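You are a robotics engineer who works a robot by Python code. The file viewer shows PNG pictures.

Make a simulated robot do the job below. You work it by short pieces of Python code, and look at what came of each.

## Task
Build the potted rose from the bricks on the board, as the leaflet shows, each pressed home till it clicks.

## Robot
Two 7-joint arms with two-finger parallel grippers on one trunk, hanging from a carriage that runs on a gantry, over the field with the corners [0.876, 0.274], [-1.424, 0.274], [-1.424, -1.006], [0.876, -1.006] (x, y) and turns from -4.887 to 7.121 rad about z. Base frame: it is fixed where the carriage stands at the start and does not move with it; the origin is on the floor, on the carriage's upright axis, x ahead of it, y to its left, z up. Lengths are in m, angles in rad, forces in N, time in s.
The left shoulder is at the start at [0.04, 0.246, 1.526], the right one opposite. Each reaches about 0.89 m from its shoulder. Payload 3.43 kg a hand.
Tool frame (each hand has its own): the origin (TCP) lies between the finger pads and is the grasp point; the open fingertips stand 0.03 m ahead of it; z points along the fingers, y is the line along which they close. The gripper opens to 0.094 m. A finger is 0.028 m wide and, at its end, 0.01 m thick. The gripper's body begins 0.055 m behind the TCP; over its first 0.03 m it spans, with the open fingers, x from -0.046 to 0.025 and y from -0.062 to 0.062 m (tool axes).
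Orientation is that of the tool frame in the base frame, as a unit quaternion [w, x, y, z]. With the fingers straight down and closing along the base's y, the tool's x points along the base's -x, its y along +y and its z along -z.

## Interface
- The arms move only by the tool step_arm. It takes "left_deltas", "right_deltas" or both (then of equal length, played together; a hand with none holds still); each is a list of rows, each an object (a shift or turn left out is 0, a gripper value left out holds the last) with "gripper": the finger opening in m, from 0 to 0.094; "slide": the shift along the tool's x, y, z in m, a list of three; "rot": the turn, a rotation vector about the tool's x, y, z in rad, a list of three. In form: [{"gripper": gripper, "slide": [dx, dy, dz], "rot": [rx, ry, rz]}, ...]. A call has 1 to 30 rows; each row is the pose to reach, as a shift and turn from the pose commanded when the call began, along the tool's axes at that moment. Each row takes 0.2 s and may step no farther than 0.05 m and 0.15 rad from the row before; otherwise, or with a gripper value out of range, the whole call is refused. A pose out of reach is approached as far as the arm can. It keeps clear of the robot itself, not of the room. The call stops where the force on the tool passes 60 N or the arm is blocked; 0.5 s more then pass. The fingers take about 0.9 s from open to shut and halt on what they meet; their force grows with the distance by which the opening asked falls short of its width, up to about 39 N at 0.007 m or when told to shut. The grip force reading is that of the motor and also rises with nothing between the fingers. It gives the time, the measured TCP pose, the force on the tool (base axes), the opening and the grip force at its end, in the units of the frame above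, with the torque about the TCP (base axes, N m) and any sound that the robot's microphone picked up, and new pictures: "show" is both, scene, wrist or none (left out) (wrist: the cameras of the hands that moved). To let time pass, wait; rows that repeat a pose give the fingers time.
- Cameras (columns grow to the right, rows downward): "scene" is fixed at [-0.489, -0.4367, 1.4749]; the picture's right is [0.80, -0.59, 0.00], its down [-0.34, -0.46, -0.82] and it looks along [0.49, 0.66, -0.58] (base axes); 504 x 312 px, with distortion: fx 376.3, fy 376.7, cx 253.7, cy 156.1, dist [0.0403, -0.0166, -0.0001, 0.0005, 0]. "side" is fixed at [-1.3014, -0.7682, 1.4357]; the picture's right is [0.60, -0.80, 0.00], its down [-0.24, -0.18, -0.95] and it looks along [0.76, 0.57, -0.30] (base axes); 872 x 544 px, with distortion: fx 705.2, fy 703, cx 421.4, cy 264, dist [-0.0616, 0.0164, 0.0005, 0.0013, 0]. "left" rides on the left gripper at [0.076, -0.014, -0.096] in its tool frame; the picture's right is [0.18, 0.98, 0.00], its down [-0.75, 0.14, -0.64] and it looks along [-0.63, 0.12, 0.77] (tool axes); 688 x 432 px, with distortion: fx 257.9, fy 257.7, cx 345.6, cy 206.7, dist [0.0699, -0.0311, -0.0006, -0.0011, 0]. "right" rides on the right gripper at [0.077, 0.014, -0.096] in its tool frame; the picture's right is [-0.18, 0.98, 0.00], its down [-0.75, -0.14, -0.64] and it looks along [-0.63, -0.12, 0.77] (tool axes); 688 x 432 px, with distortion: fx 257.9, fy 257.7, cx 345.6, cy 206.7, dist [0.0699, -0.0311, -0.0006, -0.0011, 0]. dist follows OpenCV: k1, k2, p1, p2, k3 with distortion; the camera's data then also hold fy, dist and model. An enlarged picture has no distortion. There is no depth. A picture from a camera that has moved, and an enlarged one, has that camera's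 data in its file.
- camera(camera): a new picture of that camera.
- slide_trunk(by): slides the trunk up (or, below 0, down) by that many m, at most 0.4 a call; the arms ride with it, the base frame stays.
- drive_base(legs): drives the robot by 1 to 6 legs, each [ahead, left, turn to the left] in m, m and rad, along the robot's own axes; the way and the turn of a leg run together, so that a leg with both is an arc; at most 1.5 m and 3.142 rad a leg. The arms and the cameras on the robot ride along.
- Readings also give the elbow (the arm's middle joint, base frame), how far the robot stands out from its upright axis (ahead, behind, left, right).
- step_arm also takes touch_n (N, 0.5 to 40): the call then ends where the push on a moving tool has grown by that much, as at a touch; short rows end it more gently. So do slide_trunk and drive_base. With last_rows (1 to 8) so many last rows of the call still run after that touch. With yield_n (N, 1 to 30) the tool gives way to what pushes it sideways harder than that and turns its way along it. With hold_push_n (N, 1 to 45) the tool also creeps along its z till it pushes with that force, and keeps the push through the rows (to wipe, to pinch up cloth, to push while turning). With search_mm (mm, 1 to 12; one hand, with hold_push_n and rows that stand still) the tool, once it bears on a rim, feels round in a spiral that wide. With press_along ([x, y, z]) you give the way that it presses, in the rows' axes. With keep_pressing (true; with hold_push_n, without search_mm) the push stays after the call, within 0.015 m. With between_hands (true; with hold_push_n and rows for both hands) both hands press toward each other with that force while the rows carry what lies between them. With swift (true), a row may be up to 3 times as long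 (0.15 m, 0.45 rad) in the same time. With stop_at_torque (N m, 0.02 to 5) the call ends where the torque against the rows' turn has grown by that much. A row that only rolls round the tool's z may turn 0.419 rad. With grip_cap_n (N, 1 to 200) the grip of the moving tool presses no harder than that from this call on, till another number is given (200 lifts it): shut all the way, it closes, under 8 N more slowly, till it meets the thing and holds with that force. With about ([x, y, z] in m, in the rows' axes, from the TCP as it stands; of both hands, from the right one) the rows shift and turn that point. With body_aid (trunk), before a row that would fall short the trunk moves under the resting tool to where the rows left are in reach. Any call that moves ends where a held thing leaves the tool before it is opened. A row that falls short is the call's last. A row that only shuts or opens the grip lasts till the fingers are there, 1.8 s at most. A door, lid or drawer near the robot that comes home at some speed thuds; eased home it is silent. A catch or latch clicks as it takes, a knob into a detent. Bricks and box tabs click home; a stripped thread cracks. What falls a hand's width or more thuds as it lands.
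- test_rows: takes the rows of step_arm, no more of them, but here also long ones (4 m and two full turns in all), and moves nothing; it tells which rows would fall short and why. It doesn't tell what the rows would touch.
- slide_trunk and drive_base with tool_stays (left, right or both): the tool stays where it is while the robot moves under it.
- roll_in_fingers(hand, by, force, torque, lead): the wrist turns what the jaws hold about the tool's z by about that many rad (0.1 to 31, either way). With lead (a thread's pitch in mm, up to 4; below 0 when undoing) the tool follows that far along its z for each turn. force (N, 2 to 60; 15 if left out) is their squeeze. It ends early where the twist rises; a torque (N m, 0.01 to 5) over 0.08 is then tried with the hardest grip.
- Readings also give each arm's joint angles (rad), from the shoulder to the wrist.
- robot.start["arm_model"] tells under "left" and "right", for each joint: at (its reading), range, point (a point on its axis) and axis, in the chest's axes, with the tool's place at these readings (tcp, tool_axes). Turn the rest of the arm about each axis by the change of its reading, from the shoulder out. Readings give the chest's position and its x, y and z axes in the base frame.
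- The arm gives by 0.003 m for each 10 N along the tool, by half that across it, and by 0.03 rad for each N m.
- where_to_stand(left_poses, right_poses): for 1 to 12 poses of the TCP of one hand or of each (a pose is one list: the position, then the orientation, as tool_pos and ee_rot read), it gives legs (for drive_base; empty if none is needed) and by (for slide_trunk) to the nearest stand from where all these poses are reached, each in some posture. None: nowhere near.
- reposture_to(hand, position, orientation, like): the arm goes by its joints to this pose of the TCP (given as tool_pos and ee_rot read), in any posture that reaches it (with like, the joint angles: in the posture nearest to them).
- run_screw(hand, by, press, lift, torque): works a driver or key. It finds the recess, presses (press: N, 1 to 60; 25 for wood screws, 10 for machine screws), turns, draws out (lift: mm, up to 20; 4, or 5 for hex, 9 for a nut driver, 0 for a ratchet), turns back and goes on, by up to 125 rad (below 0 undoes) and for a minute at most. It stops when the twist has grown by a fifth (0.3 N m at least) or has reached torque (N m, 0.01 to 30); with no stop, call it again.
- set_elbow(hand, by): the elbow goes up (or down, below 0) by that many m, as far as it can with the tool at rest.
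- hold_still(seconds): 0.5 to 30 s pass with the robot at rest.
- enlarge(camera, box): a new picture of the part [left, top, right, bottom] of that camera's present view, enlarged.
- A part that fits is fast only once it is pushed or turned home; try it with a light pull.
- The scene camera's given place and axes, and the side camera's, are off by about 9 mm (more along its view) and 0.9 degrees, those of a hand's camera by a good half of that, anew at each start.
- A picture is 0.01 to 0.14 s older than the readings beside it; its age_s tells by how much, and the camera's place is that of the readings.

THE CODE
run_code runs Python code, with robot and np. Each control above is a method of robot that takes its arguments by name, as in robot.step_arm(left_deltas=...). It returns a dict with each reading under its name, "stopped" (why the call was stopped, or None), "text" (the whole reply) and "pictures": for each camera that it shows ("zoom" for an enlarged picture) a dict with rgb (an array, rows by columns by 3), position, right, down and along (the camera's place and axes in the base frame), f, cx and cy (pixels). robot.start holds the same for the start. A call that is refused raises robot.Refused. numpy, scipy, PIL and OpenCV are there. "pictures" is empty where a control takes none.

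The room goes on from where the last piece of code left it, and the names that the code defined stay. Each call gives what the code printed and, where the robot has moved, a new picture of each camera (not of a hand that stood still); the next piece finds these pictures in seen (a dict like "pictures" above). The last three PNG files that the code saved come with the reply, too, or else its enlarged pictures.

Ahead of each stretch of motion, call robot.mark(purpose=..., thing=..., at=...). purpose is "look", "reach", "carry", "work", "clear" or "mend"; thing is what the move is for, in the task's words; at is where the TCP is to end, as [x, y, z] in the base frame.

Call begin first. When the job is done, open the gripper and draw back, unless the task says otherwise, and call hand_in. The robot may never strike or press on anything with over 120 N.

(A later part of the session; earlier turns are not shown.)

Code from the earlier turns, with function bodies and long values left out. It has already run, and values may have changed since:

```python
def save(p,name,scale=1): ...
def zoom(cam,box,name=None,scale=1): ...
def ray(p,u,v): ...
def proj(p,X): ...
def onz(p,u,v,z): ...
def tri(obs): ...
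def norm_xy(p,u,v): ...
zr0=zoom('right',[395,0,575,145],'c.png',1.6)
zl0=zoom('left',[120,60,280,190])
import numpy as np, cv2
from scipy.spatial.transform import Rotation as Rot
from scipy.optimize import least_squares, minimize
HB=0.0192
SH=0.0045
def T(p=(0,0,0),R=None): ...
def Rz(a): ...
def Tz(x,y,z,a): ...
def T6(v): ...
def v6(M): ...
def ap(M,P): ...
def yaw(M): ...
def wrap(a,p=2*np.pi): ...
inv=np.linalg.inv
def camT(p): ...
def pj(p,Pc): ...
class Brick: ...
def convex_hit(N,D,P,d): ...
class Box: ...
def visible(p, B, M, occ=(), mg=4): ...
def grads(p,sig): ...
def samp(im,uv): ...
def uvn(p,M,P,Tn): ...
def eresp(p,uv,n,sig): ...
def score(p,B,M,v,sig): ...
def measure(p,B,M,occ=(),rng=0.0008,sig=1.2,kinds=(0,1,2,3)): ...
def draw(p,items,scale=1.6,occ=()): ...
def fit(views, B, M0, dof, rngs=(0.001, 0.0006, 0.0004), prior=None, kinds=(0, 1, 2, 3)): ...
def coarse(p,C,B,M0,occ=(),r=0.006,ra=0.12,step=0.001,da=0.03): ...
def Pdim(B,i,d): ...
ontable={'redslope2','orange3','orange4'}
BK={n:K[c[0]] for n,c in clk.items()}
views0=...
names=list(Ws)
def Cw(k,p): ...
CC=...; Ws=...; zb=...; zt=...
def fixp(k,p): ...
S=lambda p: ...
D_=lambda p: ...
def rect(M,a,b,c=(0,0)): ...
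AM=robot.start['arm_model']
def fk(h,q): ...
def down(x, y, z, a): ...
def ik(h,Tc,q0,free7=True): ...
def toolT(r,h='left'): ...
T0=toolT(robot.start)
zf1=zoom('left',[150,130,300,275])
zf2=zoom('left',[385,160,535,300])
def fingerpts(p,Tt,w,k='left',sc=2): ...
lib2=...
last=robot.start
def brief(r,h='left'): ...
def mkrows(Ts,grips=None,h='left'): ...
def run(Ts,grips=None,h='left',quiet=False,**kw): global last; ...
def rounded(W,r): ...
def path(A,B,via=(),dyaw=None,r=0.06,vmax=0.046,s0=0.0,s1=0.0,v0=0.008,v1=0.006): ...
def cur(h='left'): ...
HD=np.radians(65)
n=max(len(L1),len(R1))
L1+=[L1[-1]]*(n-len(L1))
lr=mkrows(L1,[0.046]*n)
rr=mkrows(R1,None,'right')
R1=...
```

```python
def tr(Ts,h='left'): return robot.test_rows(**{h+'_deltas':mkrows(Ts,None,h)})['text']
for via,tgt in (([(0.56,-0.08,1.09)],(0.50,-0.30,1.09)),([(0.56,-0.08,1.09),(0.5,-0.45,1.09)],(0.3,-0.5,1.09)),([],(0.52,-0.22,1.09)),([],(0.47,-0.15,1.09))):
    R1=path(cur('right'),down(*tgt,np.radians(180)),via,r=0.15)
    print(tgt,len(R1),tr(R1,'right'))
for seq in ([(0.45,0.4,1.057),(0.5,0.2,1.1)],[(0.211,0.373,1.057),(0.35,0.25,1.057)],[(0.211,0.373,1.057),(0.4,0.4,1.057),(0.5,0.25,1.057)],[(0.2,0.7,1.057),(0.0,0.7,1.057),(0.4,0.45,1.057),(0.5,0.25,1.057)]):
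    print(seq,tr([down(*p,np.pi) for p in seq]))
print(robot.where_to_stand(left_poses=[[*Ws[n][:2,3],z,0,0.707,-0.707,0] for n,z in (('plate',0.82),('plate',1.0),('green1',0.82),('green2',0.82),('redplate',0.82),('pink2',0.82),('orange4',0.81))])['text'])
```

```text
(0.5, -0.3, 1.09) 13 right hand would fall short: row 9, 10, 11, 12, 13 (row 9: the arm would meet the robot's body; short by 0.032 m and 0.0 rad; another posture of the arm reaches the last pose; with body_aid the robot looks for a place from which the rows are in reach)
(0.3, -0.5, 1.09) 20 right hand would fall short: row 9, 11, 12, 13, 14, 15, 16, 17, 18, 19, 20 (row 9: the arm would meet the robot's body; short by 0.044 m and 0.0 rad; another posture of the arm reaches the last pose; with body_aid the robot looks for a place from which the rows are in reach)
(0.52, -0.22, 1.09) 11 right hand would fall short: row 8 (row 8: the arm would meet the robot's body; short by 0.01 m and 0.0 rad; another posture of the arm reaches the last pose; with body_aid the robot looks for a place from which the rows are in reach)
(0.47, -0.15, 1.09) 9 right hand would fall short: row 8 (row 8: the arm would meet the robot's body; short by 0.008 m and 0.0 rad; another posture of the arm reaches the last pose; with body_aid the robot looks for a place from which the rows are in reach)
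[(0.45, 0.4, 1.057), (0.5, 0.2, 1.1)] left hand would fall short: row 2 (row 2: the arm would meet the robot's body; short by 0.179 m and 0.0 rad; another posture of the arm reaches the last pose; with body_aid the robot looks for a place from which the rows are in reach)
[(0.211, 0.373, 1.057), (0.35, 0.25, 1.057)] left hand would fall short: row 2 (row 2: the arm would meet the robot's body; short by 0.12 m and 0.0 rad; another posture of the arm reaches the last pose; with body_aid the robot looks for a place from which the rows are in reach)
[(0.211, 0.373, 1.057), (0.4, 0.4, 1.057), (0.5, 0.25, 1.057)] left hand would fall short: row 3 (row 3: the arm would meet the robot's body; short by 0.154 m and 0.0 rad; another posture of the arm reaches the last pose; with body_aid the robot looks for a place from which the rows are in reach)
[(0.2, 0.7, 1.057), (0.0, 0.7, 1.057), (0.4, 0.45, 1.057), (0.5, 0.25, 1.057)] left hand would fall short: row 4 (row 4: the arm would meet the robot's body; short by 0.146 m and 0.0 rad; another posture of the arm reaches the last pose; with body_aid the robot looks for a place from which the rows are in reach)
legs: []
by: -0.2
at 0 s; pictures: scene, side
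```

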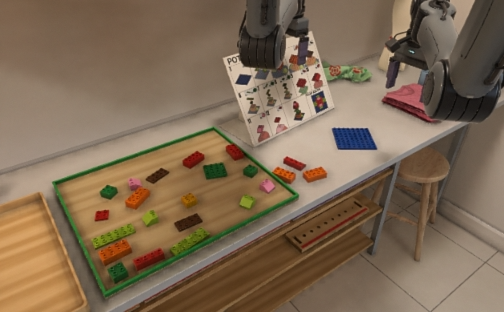

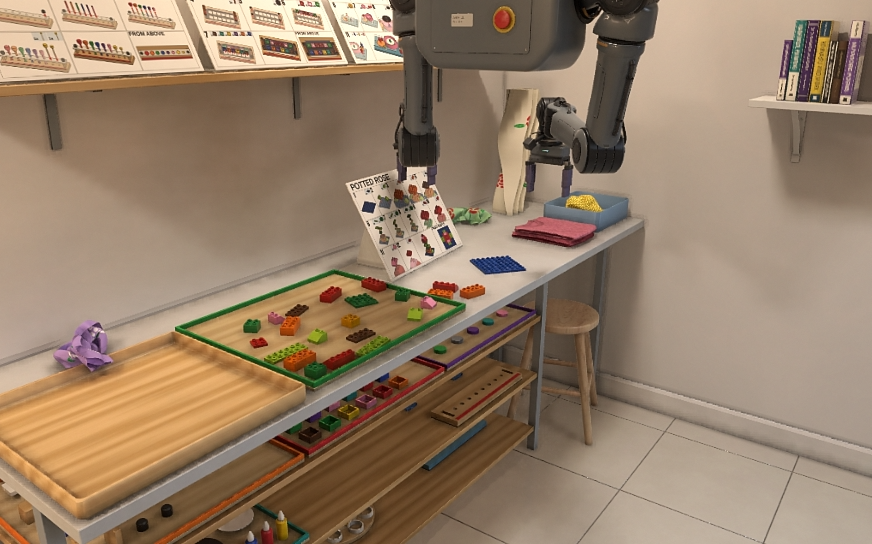

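```python
print(tr(path(cur('right'),down(0.36,-0.30,1.09,np.radians(115))),'right'))
for z in (1.057,1.02,0.99,0.96,0.93,0.9):
    P=(0.33,0.45,z);q,e=ik('left',T((0,0,-1.526))@down(*P,np.pi),AM['left']['at'])
    Ts=[down(*P,np.radians(a)) for a in range(160,300,10)]
    print(z,np.round(q,2),tr(Ts)[:150])
```

```text
every row is in reach
1.057 [-0.08 -0.06  0.61  1.93  0.01 -1.83 -0.62] left hand would fall short: row 5, 6, 7, 8, 9, 10, 11, 12, 13, 14 (row 5: the arm would meet the robot's body; short by 0.0 m and 0.175 rad; another p
1.02 [-0.09 -0.06  0.61  1.84  0.01 -1.72 -0.62] every row is in reach
0.99 [-0.09 -0.07  0.61  1.76  0.   -1.64 -0.62] every row is in reach
0.96 [-0.09 -0.06  0.61  1.67  0.   -1.56 -0.61] every row is in reach
0.93 [-0.08 -0.06  0.61  1.57 -0.   -1.47 -0.61] every row is in reach
0.9 [-0.06 -0.04  0.61  1.47 -0.01 -1.39 -0.61] every row is in reach
at 0 s; pictures: scene, side
```

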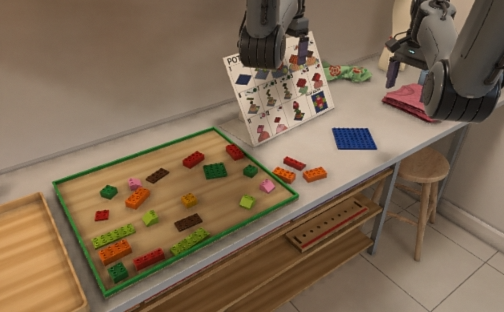

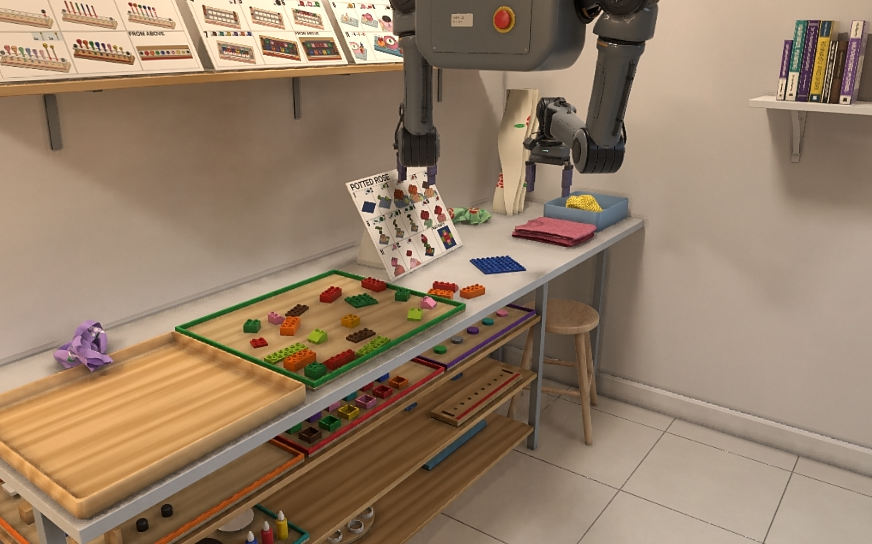

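```python
HD=np.radians(65);ctr=np.array([-0.03,0.01,0])-Rz(HD)@[0.04,0.2462,0]
pl=Rz(-HD)@(Ws['limeslope2'][:3,3]-ctr);print(ctr,pl)
L1=path(cur(),down(pl[0],pl[1],1.03,np.radians(205)-HD))
R1=path(cur('right'),down(0.28,-0.42,1.09,np.radians(90)))
n=max(len(L1),len(R1));L1+=[L1[-1]]*(n-len(L1));R1+=[R1[-1]]*(n-len(R1))
lr=mkrows(L1,[0.048]*n);rr=mkrows(R1,None,'right')
t=robot.test_rows(left_deltas=lr,right_deltas=rr)['text'];print(t)
if t.startswith('every'):
    robot.mark(purpose='reach',thing='lime slope brick',at=[-0.053,0.179,0.82])
    last=robot.step_arm(left_deltas=lr,right_deltas=rr);brief(last);brief(last,'right')
    leg=Rz(-HD/2)@ctr*(HD/2)/np.sin(HD/2);print(leg)
```

```text
[ 0.17622825 -0.13030093  0.        ] [0.18314195 0.33814549 0.78519833]
every row is in reach
left t4.4 [0.1818 0.3383 1.0297] a140.1 tilt [ 0.0012 -0.0026] F [0.1, -0.8, 0.5] Tq [0.01, -0.02, -0.01] w 0.0484 0.1 q [-0.653, -0.178, 0.25, 2.267, 0.559, -1.6, -1.559] stop: None
   > left joints allow a turn about the tool's z of: [0.0, -4.887]
   > right joints allow a turn about the tool's z of: [2.443, -0.524]
right t4.4 [ 0.2798 -0.4186  1.0871] a90.2 tilt [0.0042 0.0014] F [0.1, 0.2, -0.1] Tq [0.02, 0.0, 0.02] w 0.094 0.1 q [-0.318, 0.084, 0.354, 2.143, 0.574, -1.92, 0.709] stop: None
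   > left joints allow a turn about the tool's z of: [0.0, -4.887]
   > right joints allow a turn about the tool's z of: [2.443, -0.524]
[ 0.08299853 -0.21597911  0.        ]
at 4 s; pictures: scene, right, left, side
```

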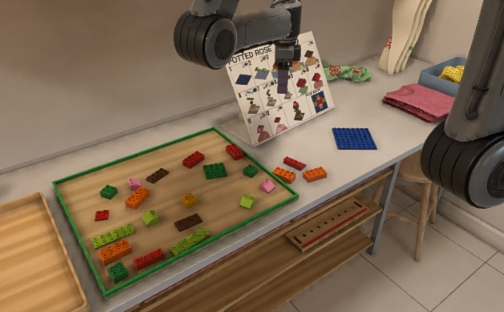

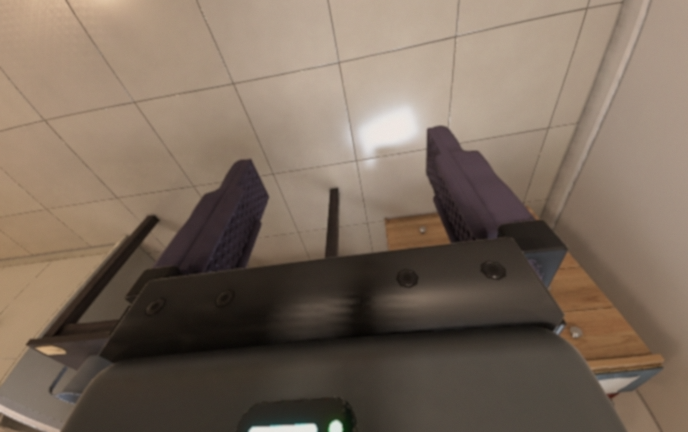

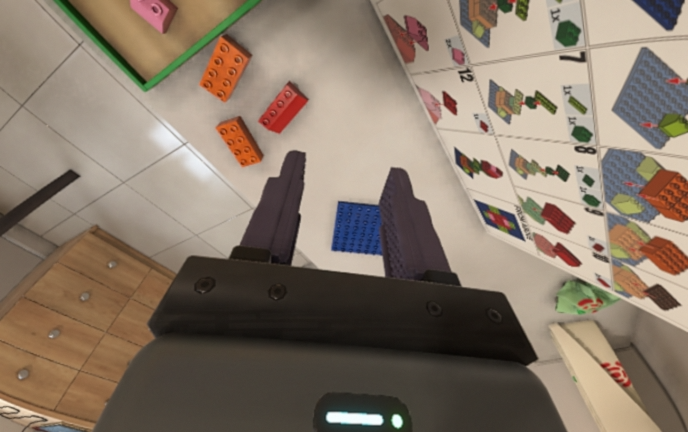

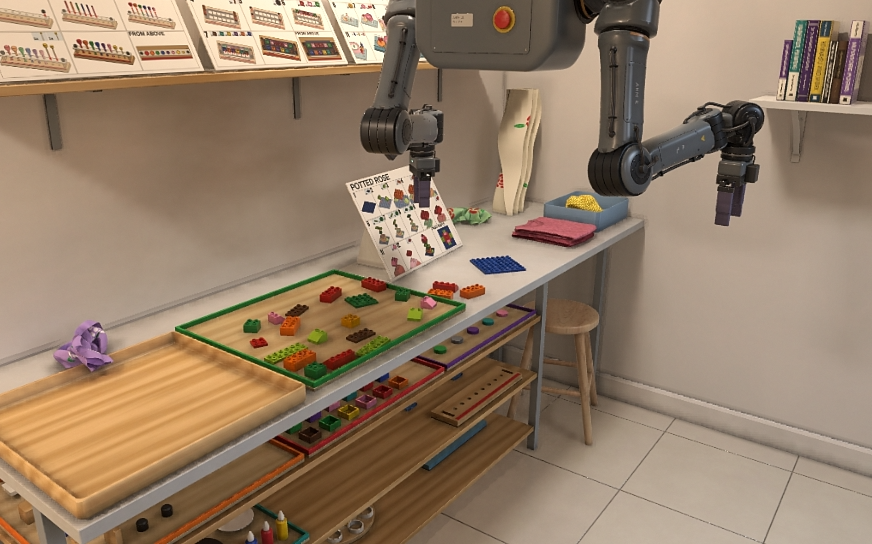

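```python
lib3=r'''
OBS=[]
def fingerocc(Tt,w):
    o=[(Box((-0.014,w/2,-0.002),(0.014,w/2+0.0105,0.030)),Tt),(Box((-0.014,-w/2-0.0105,-0.002),(0.014,-w/2,0.030)),Tt),
       (Box((-0.015,w/2-0.003,-0.06),(0.015,w/2+0.016,0.002)),Tt),(Box((-0.015,-w/2-0.016,-0.06),(0.015,-w/2+0.003,0.002)),Tt),
       (Box((-0.05,-0.056,-0.09),(0.022,0.056,-0.053)),Tt)]
    return o
def zoomto(k,P,pad=0.15,minw=None):
    base=robot.start['pictures'][k];h,w=base['rgb'].shape[:2]
    if k in('left','right'):
        M=cur(k)@HE0[k]@T6(CC[k])
    else: M=camT(base)@T6(CC[k])
    q=dict(base);q.update(position=M[:3,3],right=M[:3,0],down=M[:3,1],along=M[:3,2])
    uv=proj(q,P);lo=uv.min(0);hi=uv.max(0);c=(lo+hi)/2;s=(hi-lo)*(1+pad)+8
    bw=max(s[0],s[1]*w/h,minw or w/6.5);bw=min(bw,w);bh=bw*h/w
    x0=np.clip(c[0]-bw/2,0,w-bw);y0=np.clip(c[1]-bh/2,0,h-bh)
    return zoom(k,[x0,y0,x0+bw,y0+bh])
def corners(n,M=None): return ap(Ws[n] if M is None else M,np.r_[BK[n].E.reshape(-1,3),BK[n].studs+[0,0,SH]])
def near(n,skip=()): return [(BK[o],Ws[o]) for o in Ws if o!=n and o not in skip and np.linalg.norm(Ws[o][:2,3]-Ws[n][:2,3])<0.12]
def rims(): return [(Box(lo,hi),np.eye(4)) for lo,hi in (((-0.451,0.119,0.77),(0.077,0.127,zb+0.012)),((0.069,0.119,0.77),(0.077,0.567,zb+0.012)),((-0.451,0.119,0.77),(-0.443,0.567,zb+0.012)))]
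def pose_info(p,B,M,m):
    i,q,n,w=m;r0=((pj(p,ap(M,B.P[i]))-q)*n).sum(1)
    J=np.stack([(((pj(p,ap(M@T6(np.eye(6)[k]*1e-5),B.P[i]))-q)*n).sum(1)-r0)/1e-5 for k in range(6)],1)
    ww=w/np.sqrt(1+(r0/0.6)**2);J*=ww[:,None]
    return inv(J.T@J/(0.6**2)/6+np.eye(6)*1e-3)+np.diag([1e-4**2]*3+[1e-3**2]*3)
def look(n,r=0.005,name=None,store=True,k='left',extra=()):
    p=zoomto(k,corners(n),pad=0.35);C=Cw(k,p);Tt=cur(k)
    occ=near(n)+rims()+fingerocc(Tt,last[k+'_grip_width'])+list(extra)
    M,sc=coarse(p,C,BK[n],Ws[n],occ,r=r,ra=0.06,step=0.001 if r>0.004 else 0.0005,da=0.02)
    M,info=fit([(p,C,occ)],BK[n],M,range(6),rngs=(0.001,0.0008,0.0005,0.0004),prior=[0.005,0.005,0.005,0.01,0.01,0.05],kinds=(0,1,2))
    d=v6(inv(Ws[n])@M);print(n,'score',sc,'n',info['n'],'med',info['med'],'shift mm',np.round((M[:3,3]-Ws[n][:3,3])*1e3,1),'rot deg',np.round(np.degrees(d[3:]),2))
    if store: OBS.append(dict(k=k,n=n,t=last['time'],c0=camT(p),tool=Tt,M=C@M,cov=pose_info(p,BK[n],C@M,info['ms'][0])))
    if name: save(draw(p,[(BK[n],C@M)],1.3,[(S_,C@Mo) for S_,Mo in occ]),name)
    return M
'''
open('lib3.py','w').write(lib3);exec(lib3)
HE0={'left':inv(T0)@camT(zl0),'right':inv(toolT(robot.start,'right'))@camT(zr0)}
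print(np.round(v6(inv(HE0['left'])@inv(cur())@camT(seen['left'])),5))
for n,nm in(('orange3','a.png'),('orange4',None),('redslope2','b.png'),('plate','c.png')): look(n,0.008,nm)
robot.mark(purpose='reach',thing='lime slope brick',at=[-0.053,0.179,0.82])
last=robot.drive_base(legs=[[float(leg[0]),float(leg[1]),float(HD)]]);brief(last);print(last['robot x, y, heading'],last['chest position'])
```

```text
[-1.08e-03 -3.90e-04  9.00e-05 -9.60e-04  1.00e-04 -8.20e-04]
orange3 score 0.777 n 364 med 0.25 shift mm [-2.5 -2.8  0.3] rot deg [-0.03  0.27  0.13]
orange4 score 0.847 n 372 med 0.27 shift mm [-1.8 -3.  -0.6] rot deg [ 0.04 -0.19  0.21]
redslope2 score 0.828 n 283 med 0.27 shift mm [-1.8 -3.8 -1.5] rot deg [ 1.02 -0.36 -0.5 ]
plate score 0.774 n 1448 med 0.25 shift mm [-2.7 -2.7  0.8] rot deg [ 0.1  -0.02 -0.04]
left t8.5 [-0.0444  0.1878  1.0301] a-157.6 tilt [ 0.0024 -0.0016] F [-0.3, 0.4, 0.1] Tq [-0.02, 0.0, -0.02] w 0.0484 0.1 q [-0.654, -0.129, 0.202, 2.265, 0.682, -1.609, -1.62] stop: None
[0.1711, -0.1319, 1.093] [0.1701, -0.1304, 1.5262]
at 8 s; pictures: scene, right, left, side, a.png, b.png, c.png
```

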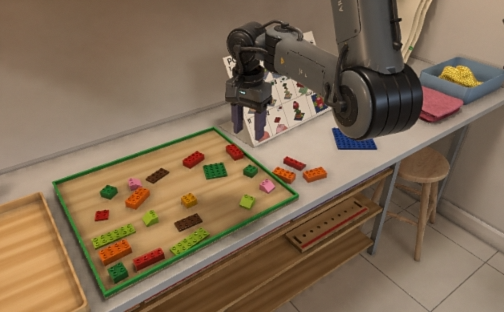

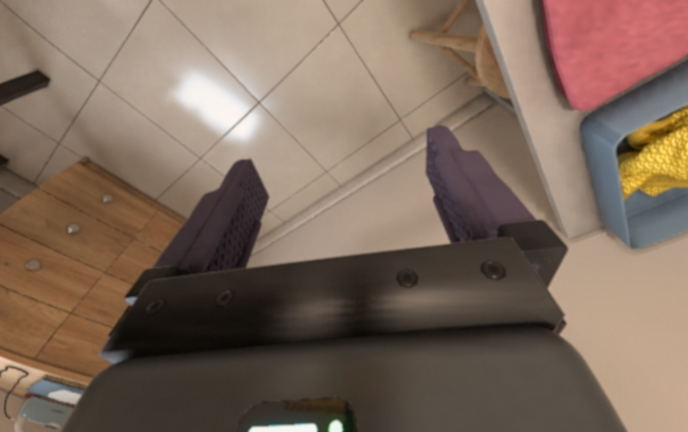

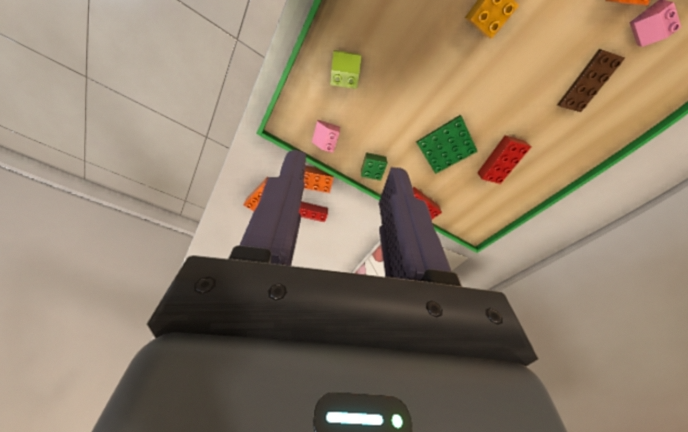

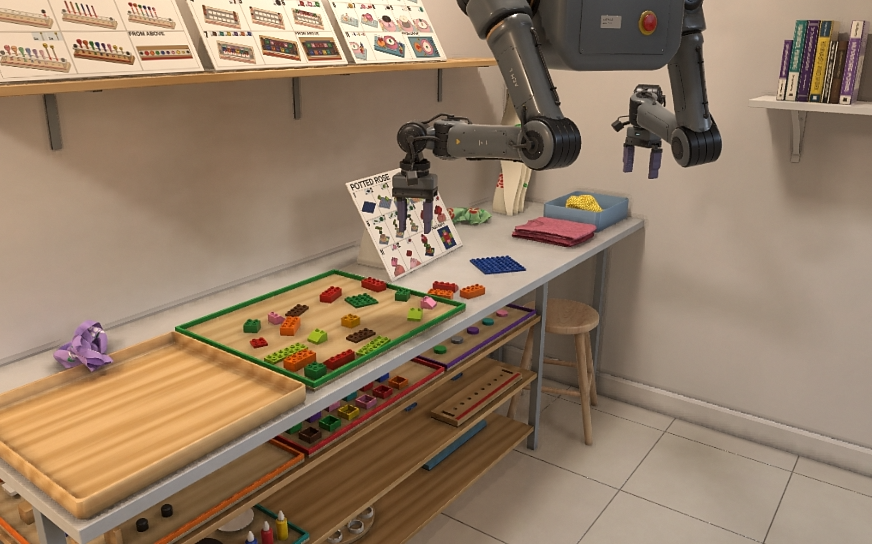

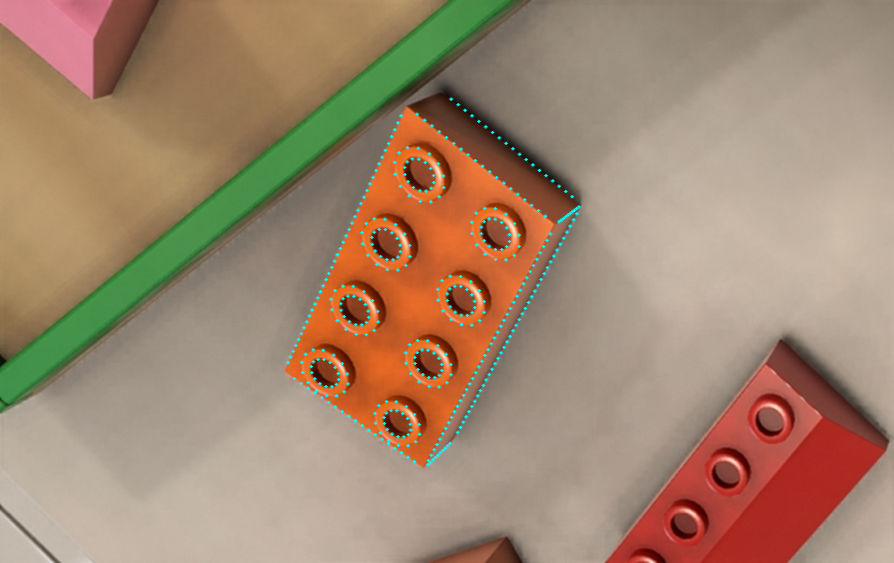

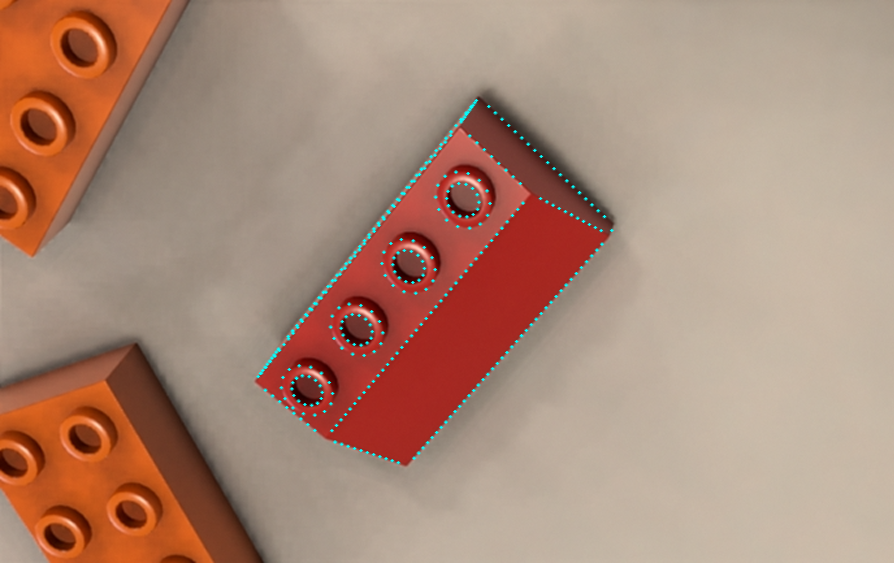

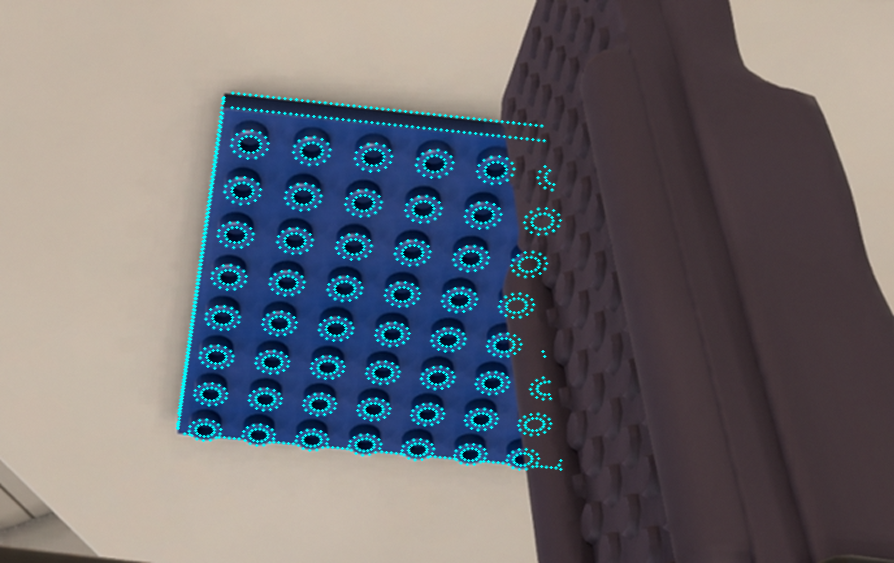

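```python
print(np.round(v6(inv(HE0['left'])@inv(cur())@camT(seen['left'])),5))
for n in('limeslope2','pink2','green3','green44','red1','brown2'): look(n,0.008)
last=robot.slide_trunk(by=-0.125);brief(last);print(last['chest position'])
p=robot.camera(camera='left')['pictures']['left']
print(np.round(v6(inv(HE0['left'])@inv(cur())@camT(p)),5))
for n,nm in(('limeslope2','a.png'),('pink2','b.png'),('green44','c.png')): look(n,0.008,nm)
```

```text
[-1.17e-03 -9.10e-04  4.00e-05 -1.05e-03 -7.00e-05 -8.60e-04]
limeslope2 score 0.716 n 158 med 0.45 shift mm [ 1.6 -1.9 -0.8] rot deg [-0.32  0.11  0.09]
pink2 score 0.781 n 159 med 0.26 shift mm [ 2.  -2.4 -0.4] rot deg [ 0.55  0.75 -0.36]
green3 score 0.861 n 211 med 0.26 shift mm [ 2.6 -1.2 -0.2] rot deg [ 0.34  0.03 -0.65]
green44 score 0.786 n 596 med 0.27 shift mm [ 1.8 -1.9  1.1] rot deg [ 0.02  0.18 -0.09]
red1 score 0.824 n 352 med 0.25 shift mm [ 2.2 -0.9 -0.1] rot deg [ 0.28 -0.01 -0.36]
brown2 score 0.787 n 337 med 0.25 shift mm [ 1.9 -1.7  1.1] rot deg [ 0.39  0.07 -0.14]
left t10.6 [-0.0441  0.1894  0.9049] a-157.5 tilt [ 0.0024 -0.0016] F [0.6, -0.2, -0.2] Tq [-0.01, 0.03, -0.02] w 0.0484 0.1 q [-0.654, -0.127, 0.202, 2.267, 0.681, -1.611, -1.616] stop: None
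[0.1704, -0.1307, 1.4005]
[-0.00132 -0.00176  0.00037 -0.00061  0.00033 -0.00037]
limeslope2 score 0.706 n 159 med 0.58 shift mm [ 1.9 -0.6 -1.4] rot deg [-1.96  0.    0.11]
pink2 score 0.715 n 126 med 0.42 shift mm [ 3.3 -0.2 -3.7] rot deg [-0.3   0.76 -0.52]
green44 score 0.822 n 586 med 0.25 shift mm [ 1.6 -0.4 -0.8] rot deg [-0.04  0.19  0.02]
at 11 s; pictures: scene, right, left, side, a.png, b.png, c.png
```

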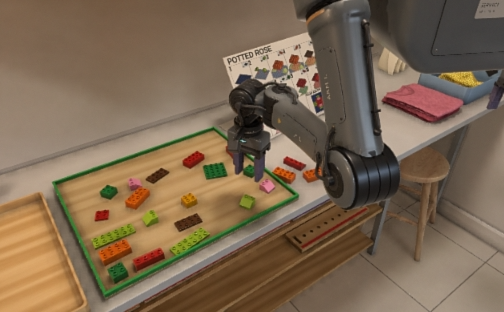

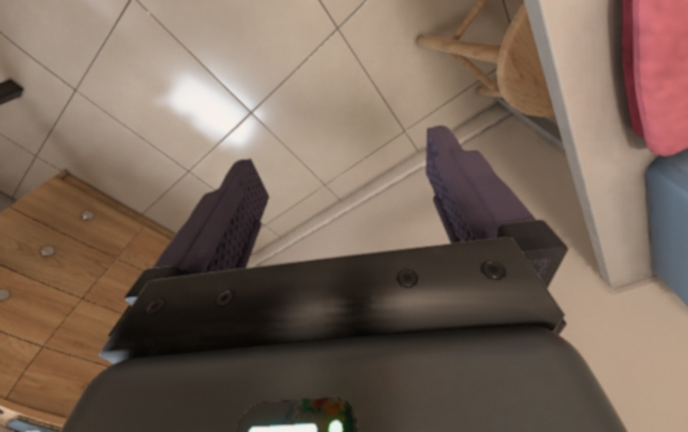

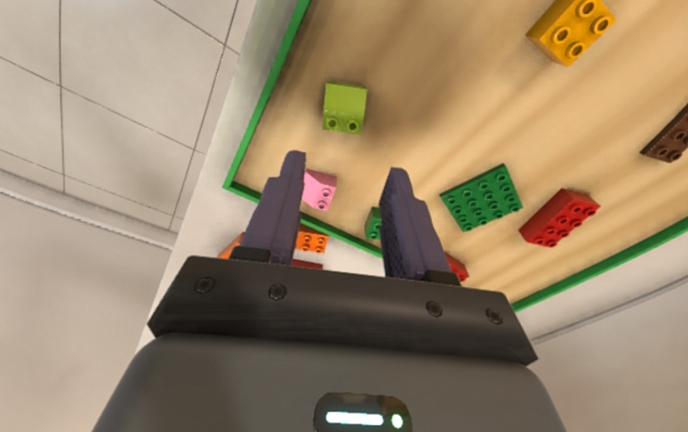

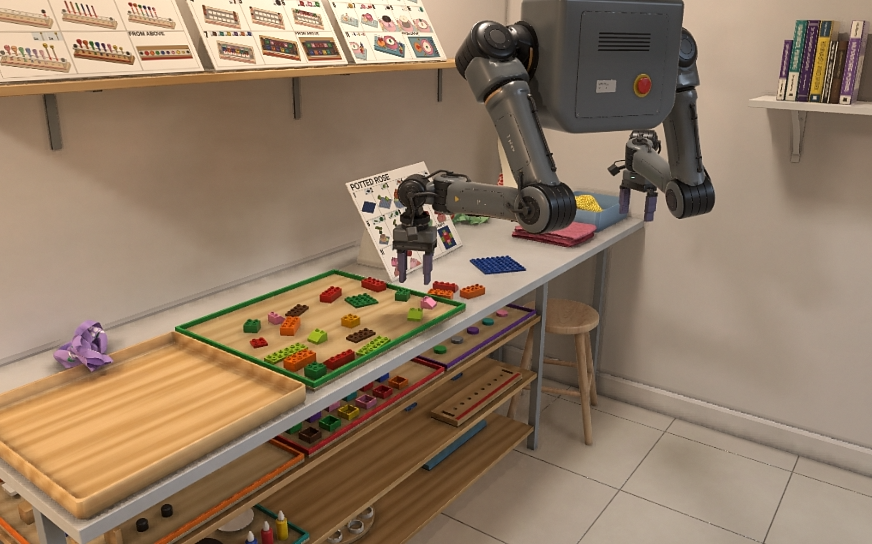

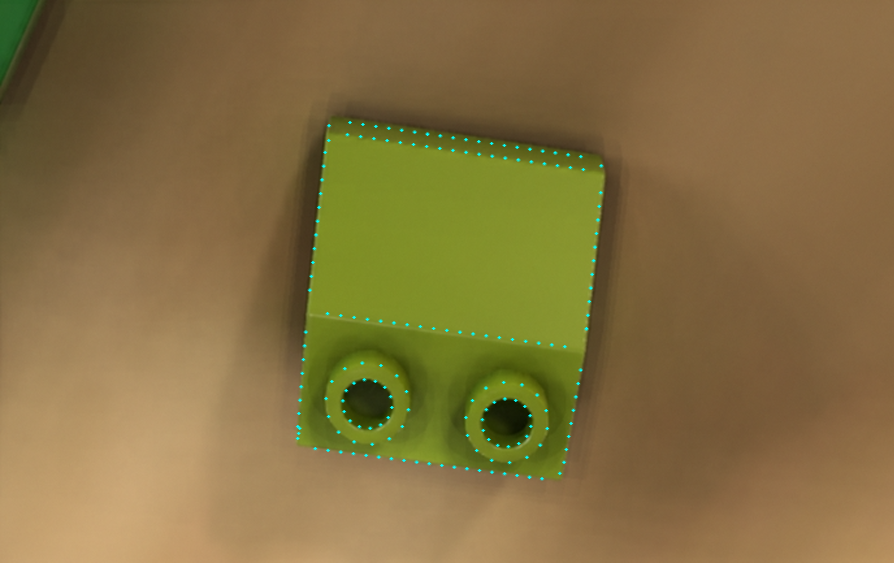

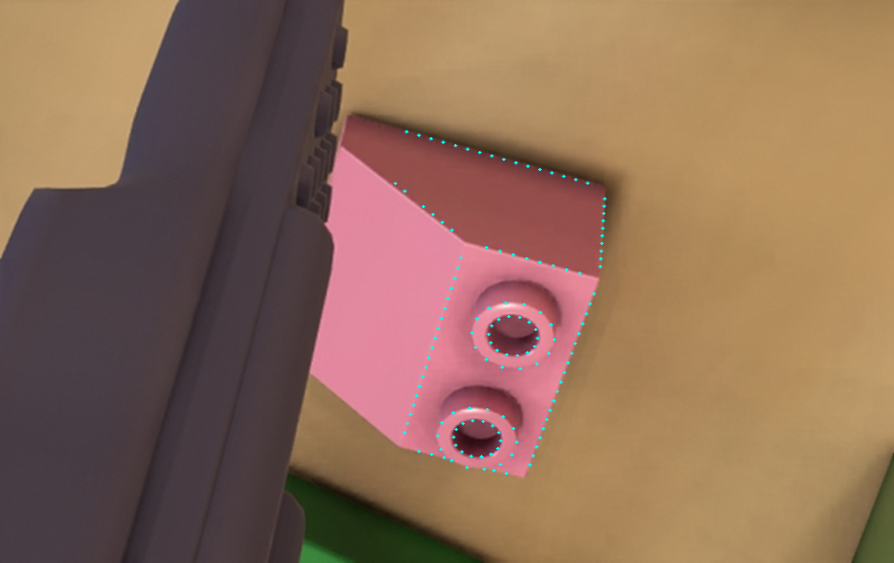

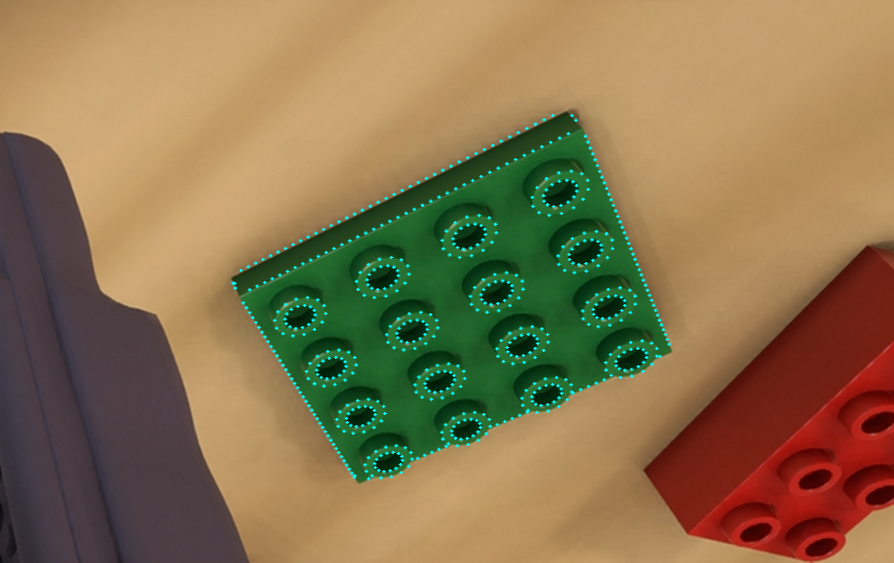

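```python
# store fixed-camera and start views as observations
for k,p in views0:
    C=Cw(k,p)
    for n in names:
        if k in('left','right') and n!='plate': continue
        occ=near(n)+rims()
        v=visible(p,BK[n],C@Ws[n],[(S_,C@Mo) for S_,Mo in occ]);v0=visible(p,BK[n],C@Ws[n],mg=-5000)
        if v.sum()<0.7*v0.sum(): continue
        M,info=fit([(p,C,occ)],BK[n],Ws[n],range(6),rngs=(0.0007,0.0005),prior=[0.01,0.01,0.01,0.02,0.02,0.05],kinds=(0,1,2))
        OBS.append(dict(k=k,n=n,t=0,c0=camT(p),tool=toolT(robot.start,k) if k in('left','right') else None,M=C@M,cov=pose_info(p,BK[n],C@M,info['ms'][0])))
print(len(OBS))
FC=[(zf1,(911,91),(0.014,-0.0469,0.03)),(zf1,(914,330),(-0.014,-0.0469,0.03)),(zf2,(505,82),(0.014,0.0469,0.03)),(zf2,(405,297),(-0.014,0.0469,0.03))]
lib4=r'''
W0={n:Ws[n].copy() for n in Ws}
HE=HE0['left']@T6(CC['left']); HEn=HE0['left'].copy()
def bundle(verbose=True,use='both'):
    global HE,zt,zb,HEn
    nm=list(W0);ts=sorted({o['t'] for o in OBS if o['k']=='left'});V={o['t']:o for o in OBS if o['k']=='left'}
    HEn=HE0['left']@T6(np.mean([v6(inv(HE0['left'])@inv(V[t]['tool'])@V[t]['c0']) for t in ts],0))
    for o in OBS:
        if 'L' not in o:
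            c=o['cov'].copy();d=inv(o['M'])[:3,3];c[:3,:3]+=np.outer(d,d)*(0.00015/(2*BK[o['n']].a))**2+np.eye(3)*(0.0004*np.linalg.norm(d))**2
            o['L']=np.linalg.cholesky(inv(c)).T;o['Mi']=inv(o['M'])
    n0=26+3*len(nm)
    x0=np.r_[CC['scene'],CC['side'],v6(inv(HEn)@HE),CC['right'],zt,zb,np.concatenate([[*W0[n][:2,3],yaw(W0[n])] for n in nm]),np.zeros(6*len(ts))]
    def un(x): return {n:Tz(x[26+3*i],x[27+3*i],x[24] if n in ontable or n=='plate' else x[25],x[28+3*i]) for i,n in enumerate(nm)}
    sg=np.array([5e-4]*3+[1.2e-3]*3)
    def res(x):
        W=un(x);he=HEn@T6(x[12:18]);cc={'scene':T6(x[:6]),'side':T6(x[6:12]),'right':T6(x[18:24])}
        tl={t:V[t]['tool']@T6(x[n0+6*i:n0+6*i+6]) for i,t in enumerate(ts)}
        r=[o['L']@v6(o['Mi']@inv(tl[o['t']]@he if o['k']=='left' else o['c0']@cc[o['k']])@W[o['n']]) for o in OBS]
        for i,t in enumerate(ts):
            r+=[x[n0+6*i:n0+6*i+6]/sg,v6(inv(V[t]['c0']@inv(HEn))@tl[t])/sg]
        for p,uv,P in FC: r.append((pj(p,ap(inv(he),np.array(P)))-((np.array(uv)+.5)/2-.5))/5)
        s=np.array([0.006]*3+[0.01]*3);r+=[x[:6]/s,x[6:12]/s,x[12:18]/s/.55,x[18:24]/s/.55]
        return np.concatenate(r)
    r=least_squares(res,x0,loss='soft_l1',f_scale=1.5,x_scale=1e-3,max_nfev=12);x=r.x
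    HE=HEn@T6(x[12:18]);CC['scene']=x[:6];CC['side']=x[6:12];CC['left']=v6(inv(HE0['left'])@HE);CC['right']=x[18:24];zt,zb=x[24:26]
    W0.update(un(x));sd=np.sqrt(np.diag(inv(r.jac.T@r.jac)))
    if verbose:
        print('rms',np.sqrt(np.mean(r.fun**2)).round(2),'HE',np.round(HE[:3,3]*1e3,2),'d',np.round(x[12:18]*1e3,1),'sd',np.round(sd[12:18]*1e3,2),'zt,zb',round(zt,4),round(zb,4),np.round(sd[24]*1e3,2))
        m=6*len(OBS);print('view res (tool, cam) mm/mrad');print(np.round(r.fun[m:m+12*len(ts)].reshape(-1,12)*np.r_[sg,sg]*1e3,1)[-12:]);print('fingers',np.round(r.fun[m+12*len(ts):m+12*len(ts)+8]*5,1))
def Cw(k,p):
    if k=='left': return inv(camT(p)@inv(HEn)@HE)
    return inv(camT(p)@T6(CC[k]))
'''
open('lib4.py','w').write(lib4);exec(lib4)
np.set_printoptions(suppress=True,linewidth=160)
import time;t0=time.time();bundle();print(time.time()-t0)
for n in W0: print(n,np.round((W0[n][:3,3]-Ws[n][:3,3])*1e3,1),end='; ')
Ws.update({n:W0[n].copy() for n in W0})
```

```text
72
rms 0.79 HE [  84.7   -15.52 -100.53] d [ 0.4 -3.8 -8.9  1.3 -6.4 -3.2] sd [0.59 0.68 1.26 0.96 1.42 1.43] zt,zb 0.7773 0.7847 1.24
view res (tool, cam) mm/mrad
[[-0.1 -0.4 -0.4  0.4  0.3  0.7  0.2 -1.4  0.1  0.6 -0.4  0.3]
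 [-0.6  0.7 -0.2 -0.1 -0.3 -0.5 -0.2  0.8  0.1 -0.2  0.  -0.2]
 [-0.1  0.2  0.3  0.4 -0.5 -0.9 -0.2  0.5  0.3  0.1 -0.  -0.7]
 [ 0.5 -1.2  0.   0.1 -0.1  0.2 -0.1 -0.7 -0.8  0.3 -0.2  0.2]]
fingers [ 7.  -7.   6.9 -2.2  4.8 -8.5  3.5 -4.1]
15.713488578796387
redplate [-0.1  0.1 -0.5]; limeplate1 [-0.2  0.2 -0.5]; orange1 [-0.1  0.2 -0.5]; green1 [-0.1  0.2 -0.5]; redslope1 [-0.1  0.3 -0.5]; limeslope1 [-0.2  0.2 -0.5]; brown1 [-0.2  0.1 -0.5]; limeplate2 [-0.1  0.2 -0.5]; yellow [-0.1  0.2 -0.5]; green2 [-0.2  0.1 -0.5]; pink1 [-0.3  0.3 -0.5]; orange2 [-0.2  0.1 -0.5]; brown2 [-0.3  0.3 -0.5]; red1 [-0.   0.4 -0.5]; green44 [-0.1  0.5 -0.5]; red2 [-0.3  0.1 -0.5]; green3 [ 0.3  0.8 -0.5]; pink2 [-0.5 -0.1 -0.5]; limeslope2 [-0.4  0.2 -0.5]; redslope2 [-0.9 -0.1 -0.2]; orange3 [-0.9 -0.1 -0.2]; orange4 [-0.4  0.4 -0.2]; plate [-0.9  0.5 -0.2];
at 11 s; pictures: none, as the robot has not moved
```

```python
def grasp_pose(n,k,off=0.0,tip=None):
    # k: quarter turns of the camera side from the brick's x; off: shift along tool x; tip: fingertip height over the brick's bottom
    M=Ws[n];a=yaw(M)+k*np.pi/2
    if tip is None: tip=0.008 if BK[n].h>0.01 else 0.001
    return down(M[0,3]+off*np.cos(a),M[1,3]+off*np.sin(a),M[2,3]+tip+0.03,a)
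G=grasp_pose('limeslope2',1)
robot.mark(purpose='reach',thing='lime slope brick',at=G[:3,3].tolist())
run(path(cur(),G,[G[:3,3]+[0,0,0.04]]))
M=look('limeslope2',0.003,'a.png');print('in tool',np.round(v6(inv(down(0,0,0,0))@inv(cur())@M),4))
```

```text
left t12.3 [-0.0508  0.1805  0.8694] a-156.7 tilt [0.0039 0.0008] F [0.4, -0.4, 0.2] Tq [0.02, -0.05, -0.01] w 0.0484 0.0 q [-0.557, -0.188, 0.204, 2.136, 1.168, -1.522, -2.121] stop: None
   > left hand out of reach, approached as far as the arm can: row 3 (row 3: the arm would meet the robot's body; short by 0.023 m and 0.017 rad)
   > left joints allow a turn about the tool's z of: [0.0, -5.236]
limeslope2 score 0.048 n 11 med 0.17 shift mm [-1.  -6.4  1.4] rot deg [ 0.01 -0.02  1.46]
in tool [ 0.0067  0.006  -0.0833  0.0022 -0.0041 -1.5159]
at 12 s; pictures: scene, left, side, a.png
```

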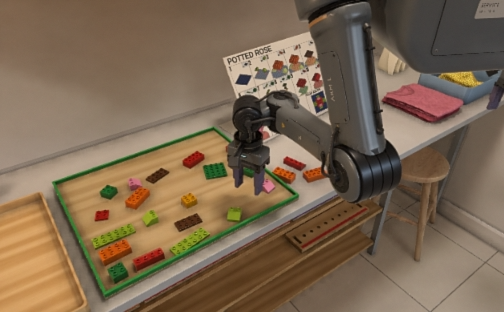

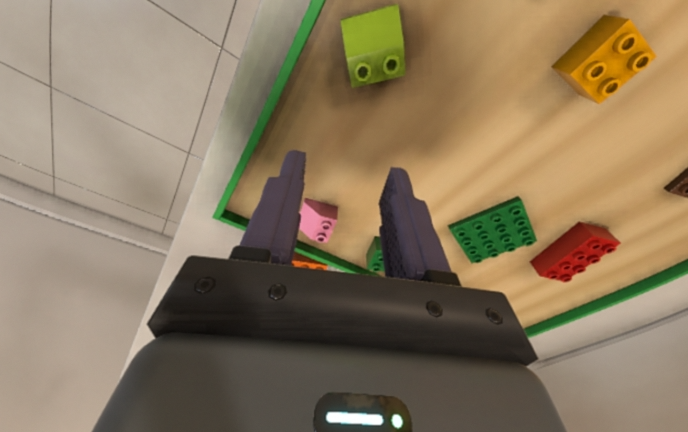

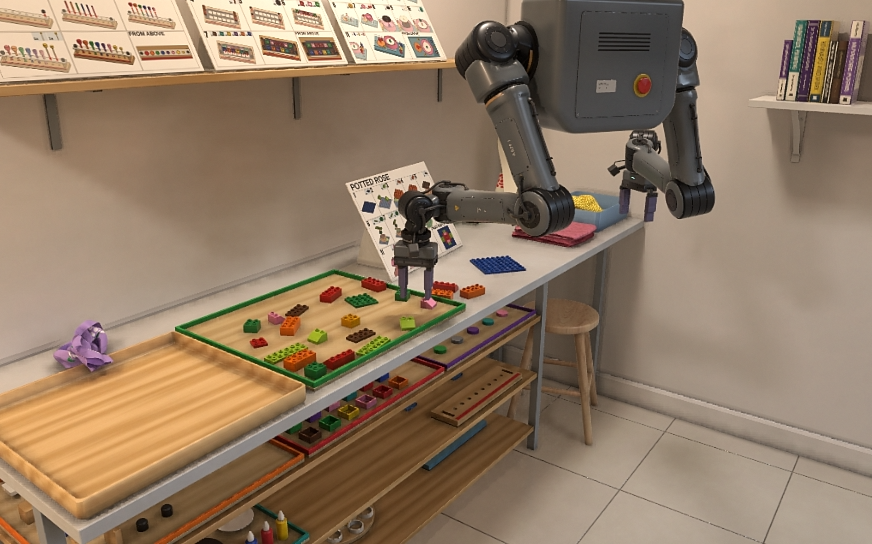

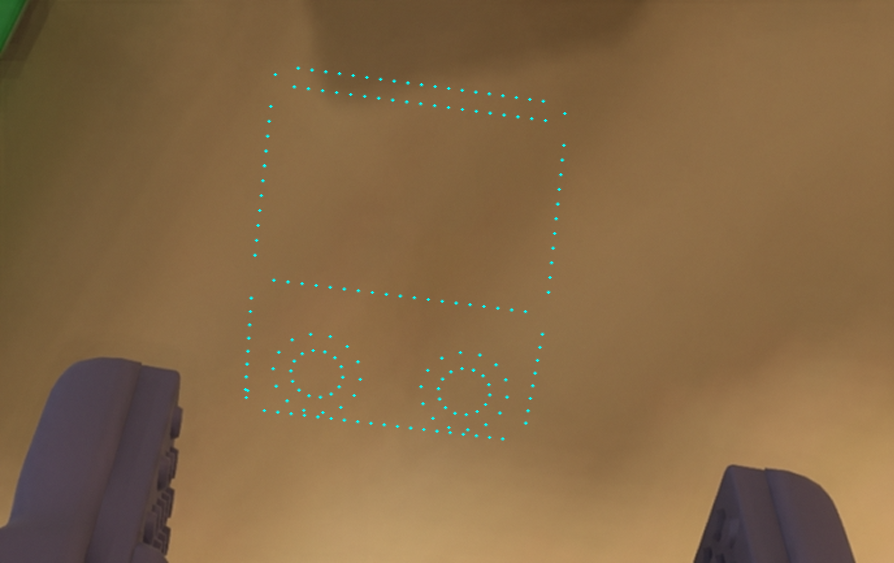

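```python
OBS.pop()
print(last['text'])
pl_=seen['left'];Mh=inv(Cw('left',pl_));q=dict(pl_);q.update(position=Mh[:3,3],right=Mh[:3,0],down=Mh[:3,1],along=Mh[:3,2])
a_,b_=onz(q,364,71,zb+HB+SH),onz(q,392,64,zb+HB+SH);d=b_-a_;a=np.arctan2(d[1],d[0])
c=(a_+b_)/2+0.008*np.array([-np.sin(a),np.cos(a),0]);print(c,np.degrees(a))
Ws['limeslope2']=Tz(c[0],c[1],zb,a)
def relook(n,r=0.004,name=None,k='left',ra=0.08,extra=(),pad=0.35):
    p=zoomto(k,corners(n),pad=pad);C=Cw(k,p)
    occ=near(n)+rims()+fingerocc(cur(),last['left_grip_width'])+list(extra)
    M,sc=coarse(p,C,BK[n],Ws[n],occ,r=r,ra=ra,step=0.001 if r>0.003 else 0.0005,da=0.02)
    M,info=fit([(p,C,occ)],BK[n],M,[0,1,5],rngs=(0.001,0.0007,0.0005),kinds=(0,1,2))
    print(n,k,'score',sc,'n',info['n'],'med',info['med'],'shift mm',np.round((M[:2,3]-Ws[n][:2,3])*1e3,1),'deg',round(np.degrees(wrap(yaw(M)-yaw(Ws[n]))),2))
    if name: save(draw(p,[(BK[n],C@M)],1.3,[(S_,C@Mo) for S_,Mo in occ]),name)
    return M,sc
Ws['limeslope2'],_=relook('limeslope2',0.004,'a.png');print(Ws['limeslope2'][:3,3],np.degrees(yaw(Ws['limeslope2'])))
for n in names:
    if n!='plate': relook(n,0.002,k='side',ra=0.02)
```

```text
time: 12.3
left_tool_pos: [-0.0508, 0.1805, 0.8694]
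left_ee_rot: [0.002, -0.202, 0.979, 0.0]
left_wrist_force: [0.4, -0.4, 0.2]
left_ft_torque: [0.02, -0.05, -0.01]
left_grip_width: 0.0484
left_gripper_force: 0.0
left_joint angles: [-0.557, -0.188, 0.204, 2.136, 1.168, -1.522, -2.121]
left_elbow: [-0.048, -0.139, 1.1001]
left hand out of reach, approached as far as the arm can: row 3 (row 3: the arm would meet the robot's body; short by 0.023 m and 0.017 rad)
right_tool_pos: [0.6711, -0.0775, 0.9622]
right_ee_rot: [0.0, 0.238, 0.971, 0.002]
right_wrist_force: [-0.2, -0.3, -0.2]
right_ft_torque: [0.03, 0.04, -0.01]
right_grip_width: 0.094
right_gripper_force: 0.1
right_joint angles: [-0.318, 0.086, 0.354, 2.147, 0.571, -1.922, 0.712]
right_elbow: [0.4042, -0.297, 1.0702]
left joints allow a turn about the tool's z of: [0.0, -5.236]
trunk travel left (down, up): [-0.553, 0.228]
robot x, y, heading: [0.1713, -0.132, 1.093]
stands out: [0.342, 0.184, 0.399, 0.473]
chest position: [0.1702, -0.1309, 1.4004]
chest axes: [[0.4647, 0.8854, -0.0001], [-0.8854, 0.4647, 0.0], [0.0, 0.0001, 1.0]]
[-0.1093325   0.15964021  0.80843745] 136.3543728030286
limeslope2 left score 0.639 n 138 med 0.68 shift mm [0.7 0. ] deg -0.09
[-0.1085882   0.15969005  0.78473745] 136.26496479905853
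redplate side score 0.883 n 179 med 0.26 shift mm [-0.2 -0.1] deg -0.08
limeplate1 side score 0.887 n 415 med 0.25 shift mm [ 0.1 -0.1] deg 0.0
orange1 side score 0.901 n 328 med 0.25 shift mm [-0.1 -0.2] deg 0.1
green1 side score 0.871 n 193 med 0.26 shift mm [0.2 0.1] deg 0.19
redslope1 side score 0.876 n 196 med 0.27 shift mm [ 0.  -0.2] deg -0.02
limeslope1 side score 0.742 n 123 med 0.25 shift mm [-0.2 -0.2] deg 0.03
brown1 side score 0.871 n 309 med 0.26 shift mm [0.1 0.2] deg 0.08
limeplate2 side score 0.896 n 391 med 0.26 shift mm [-0.  -0.1] deg 0.03
yellow side score 0.887 n 187 med 0.27 shift mm [-0.   0.2] deg 0.15
green2 side score 0.867 n 197 med 0.27 shift mm [-0.4 -0.2] deg 0.13
pink1 side score 0.753 n 125 med 0.26 shift mm [-0.2 -0.4] deg 0.07
orange2 side score 0.843 n 349 med 0.26 shift mm [-0.3  0.1] deg -0.03
brown2 side score 0.836 n 307 med 0.26 shift mm [-0.1 -0.2] deg -0.01
red1 side score 0.861 n 328 med 0.28 shift mm [-0.3 -0.4] deg -0.03
green44 side score 0.886 n 551 med 0.49 shift mm [ 0.1 -0.2] deg -0.04
red2 side score 0.847 n 322 med 0.27 shift mm [-0.4 -0. ] deg -0.19
green3 side score 0.883 n 108 med 0.23 shift mm [-0.2 -0.5] deg -0.11
pink2 side score 0.8 n 83 med 0.77 shift mm [1.2 0.5] deg 0.52
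limeslope2 side score 0.68 n 117 med 0.44 shift mm [ 0.5 -0.8] deg 0.3
redslope2 side score 0.897 n 206 med 0.45 shift mm [-0.2 -0.3] deg -0.54
orange3 side score 0.87 n 271 med 0.47 shift mm [ 0.  -0.1] deg 0.18
orange4 side score 0.889 n 317 med 0.29 shift mm [ 0.3 -0.2] deg 0.15
at 12 s; pictures: a.png
```

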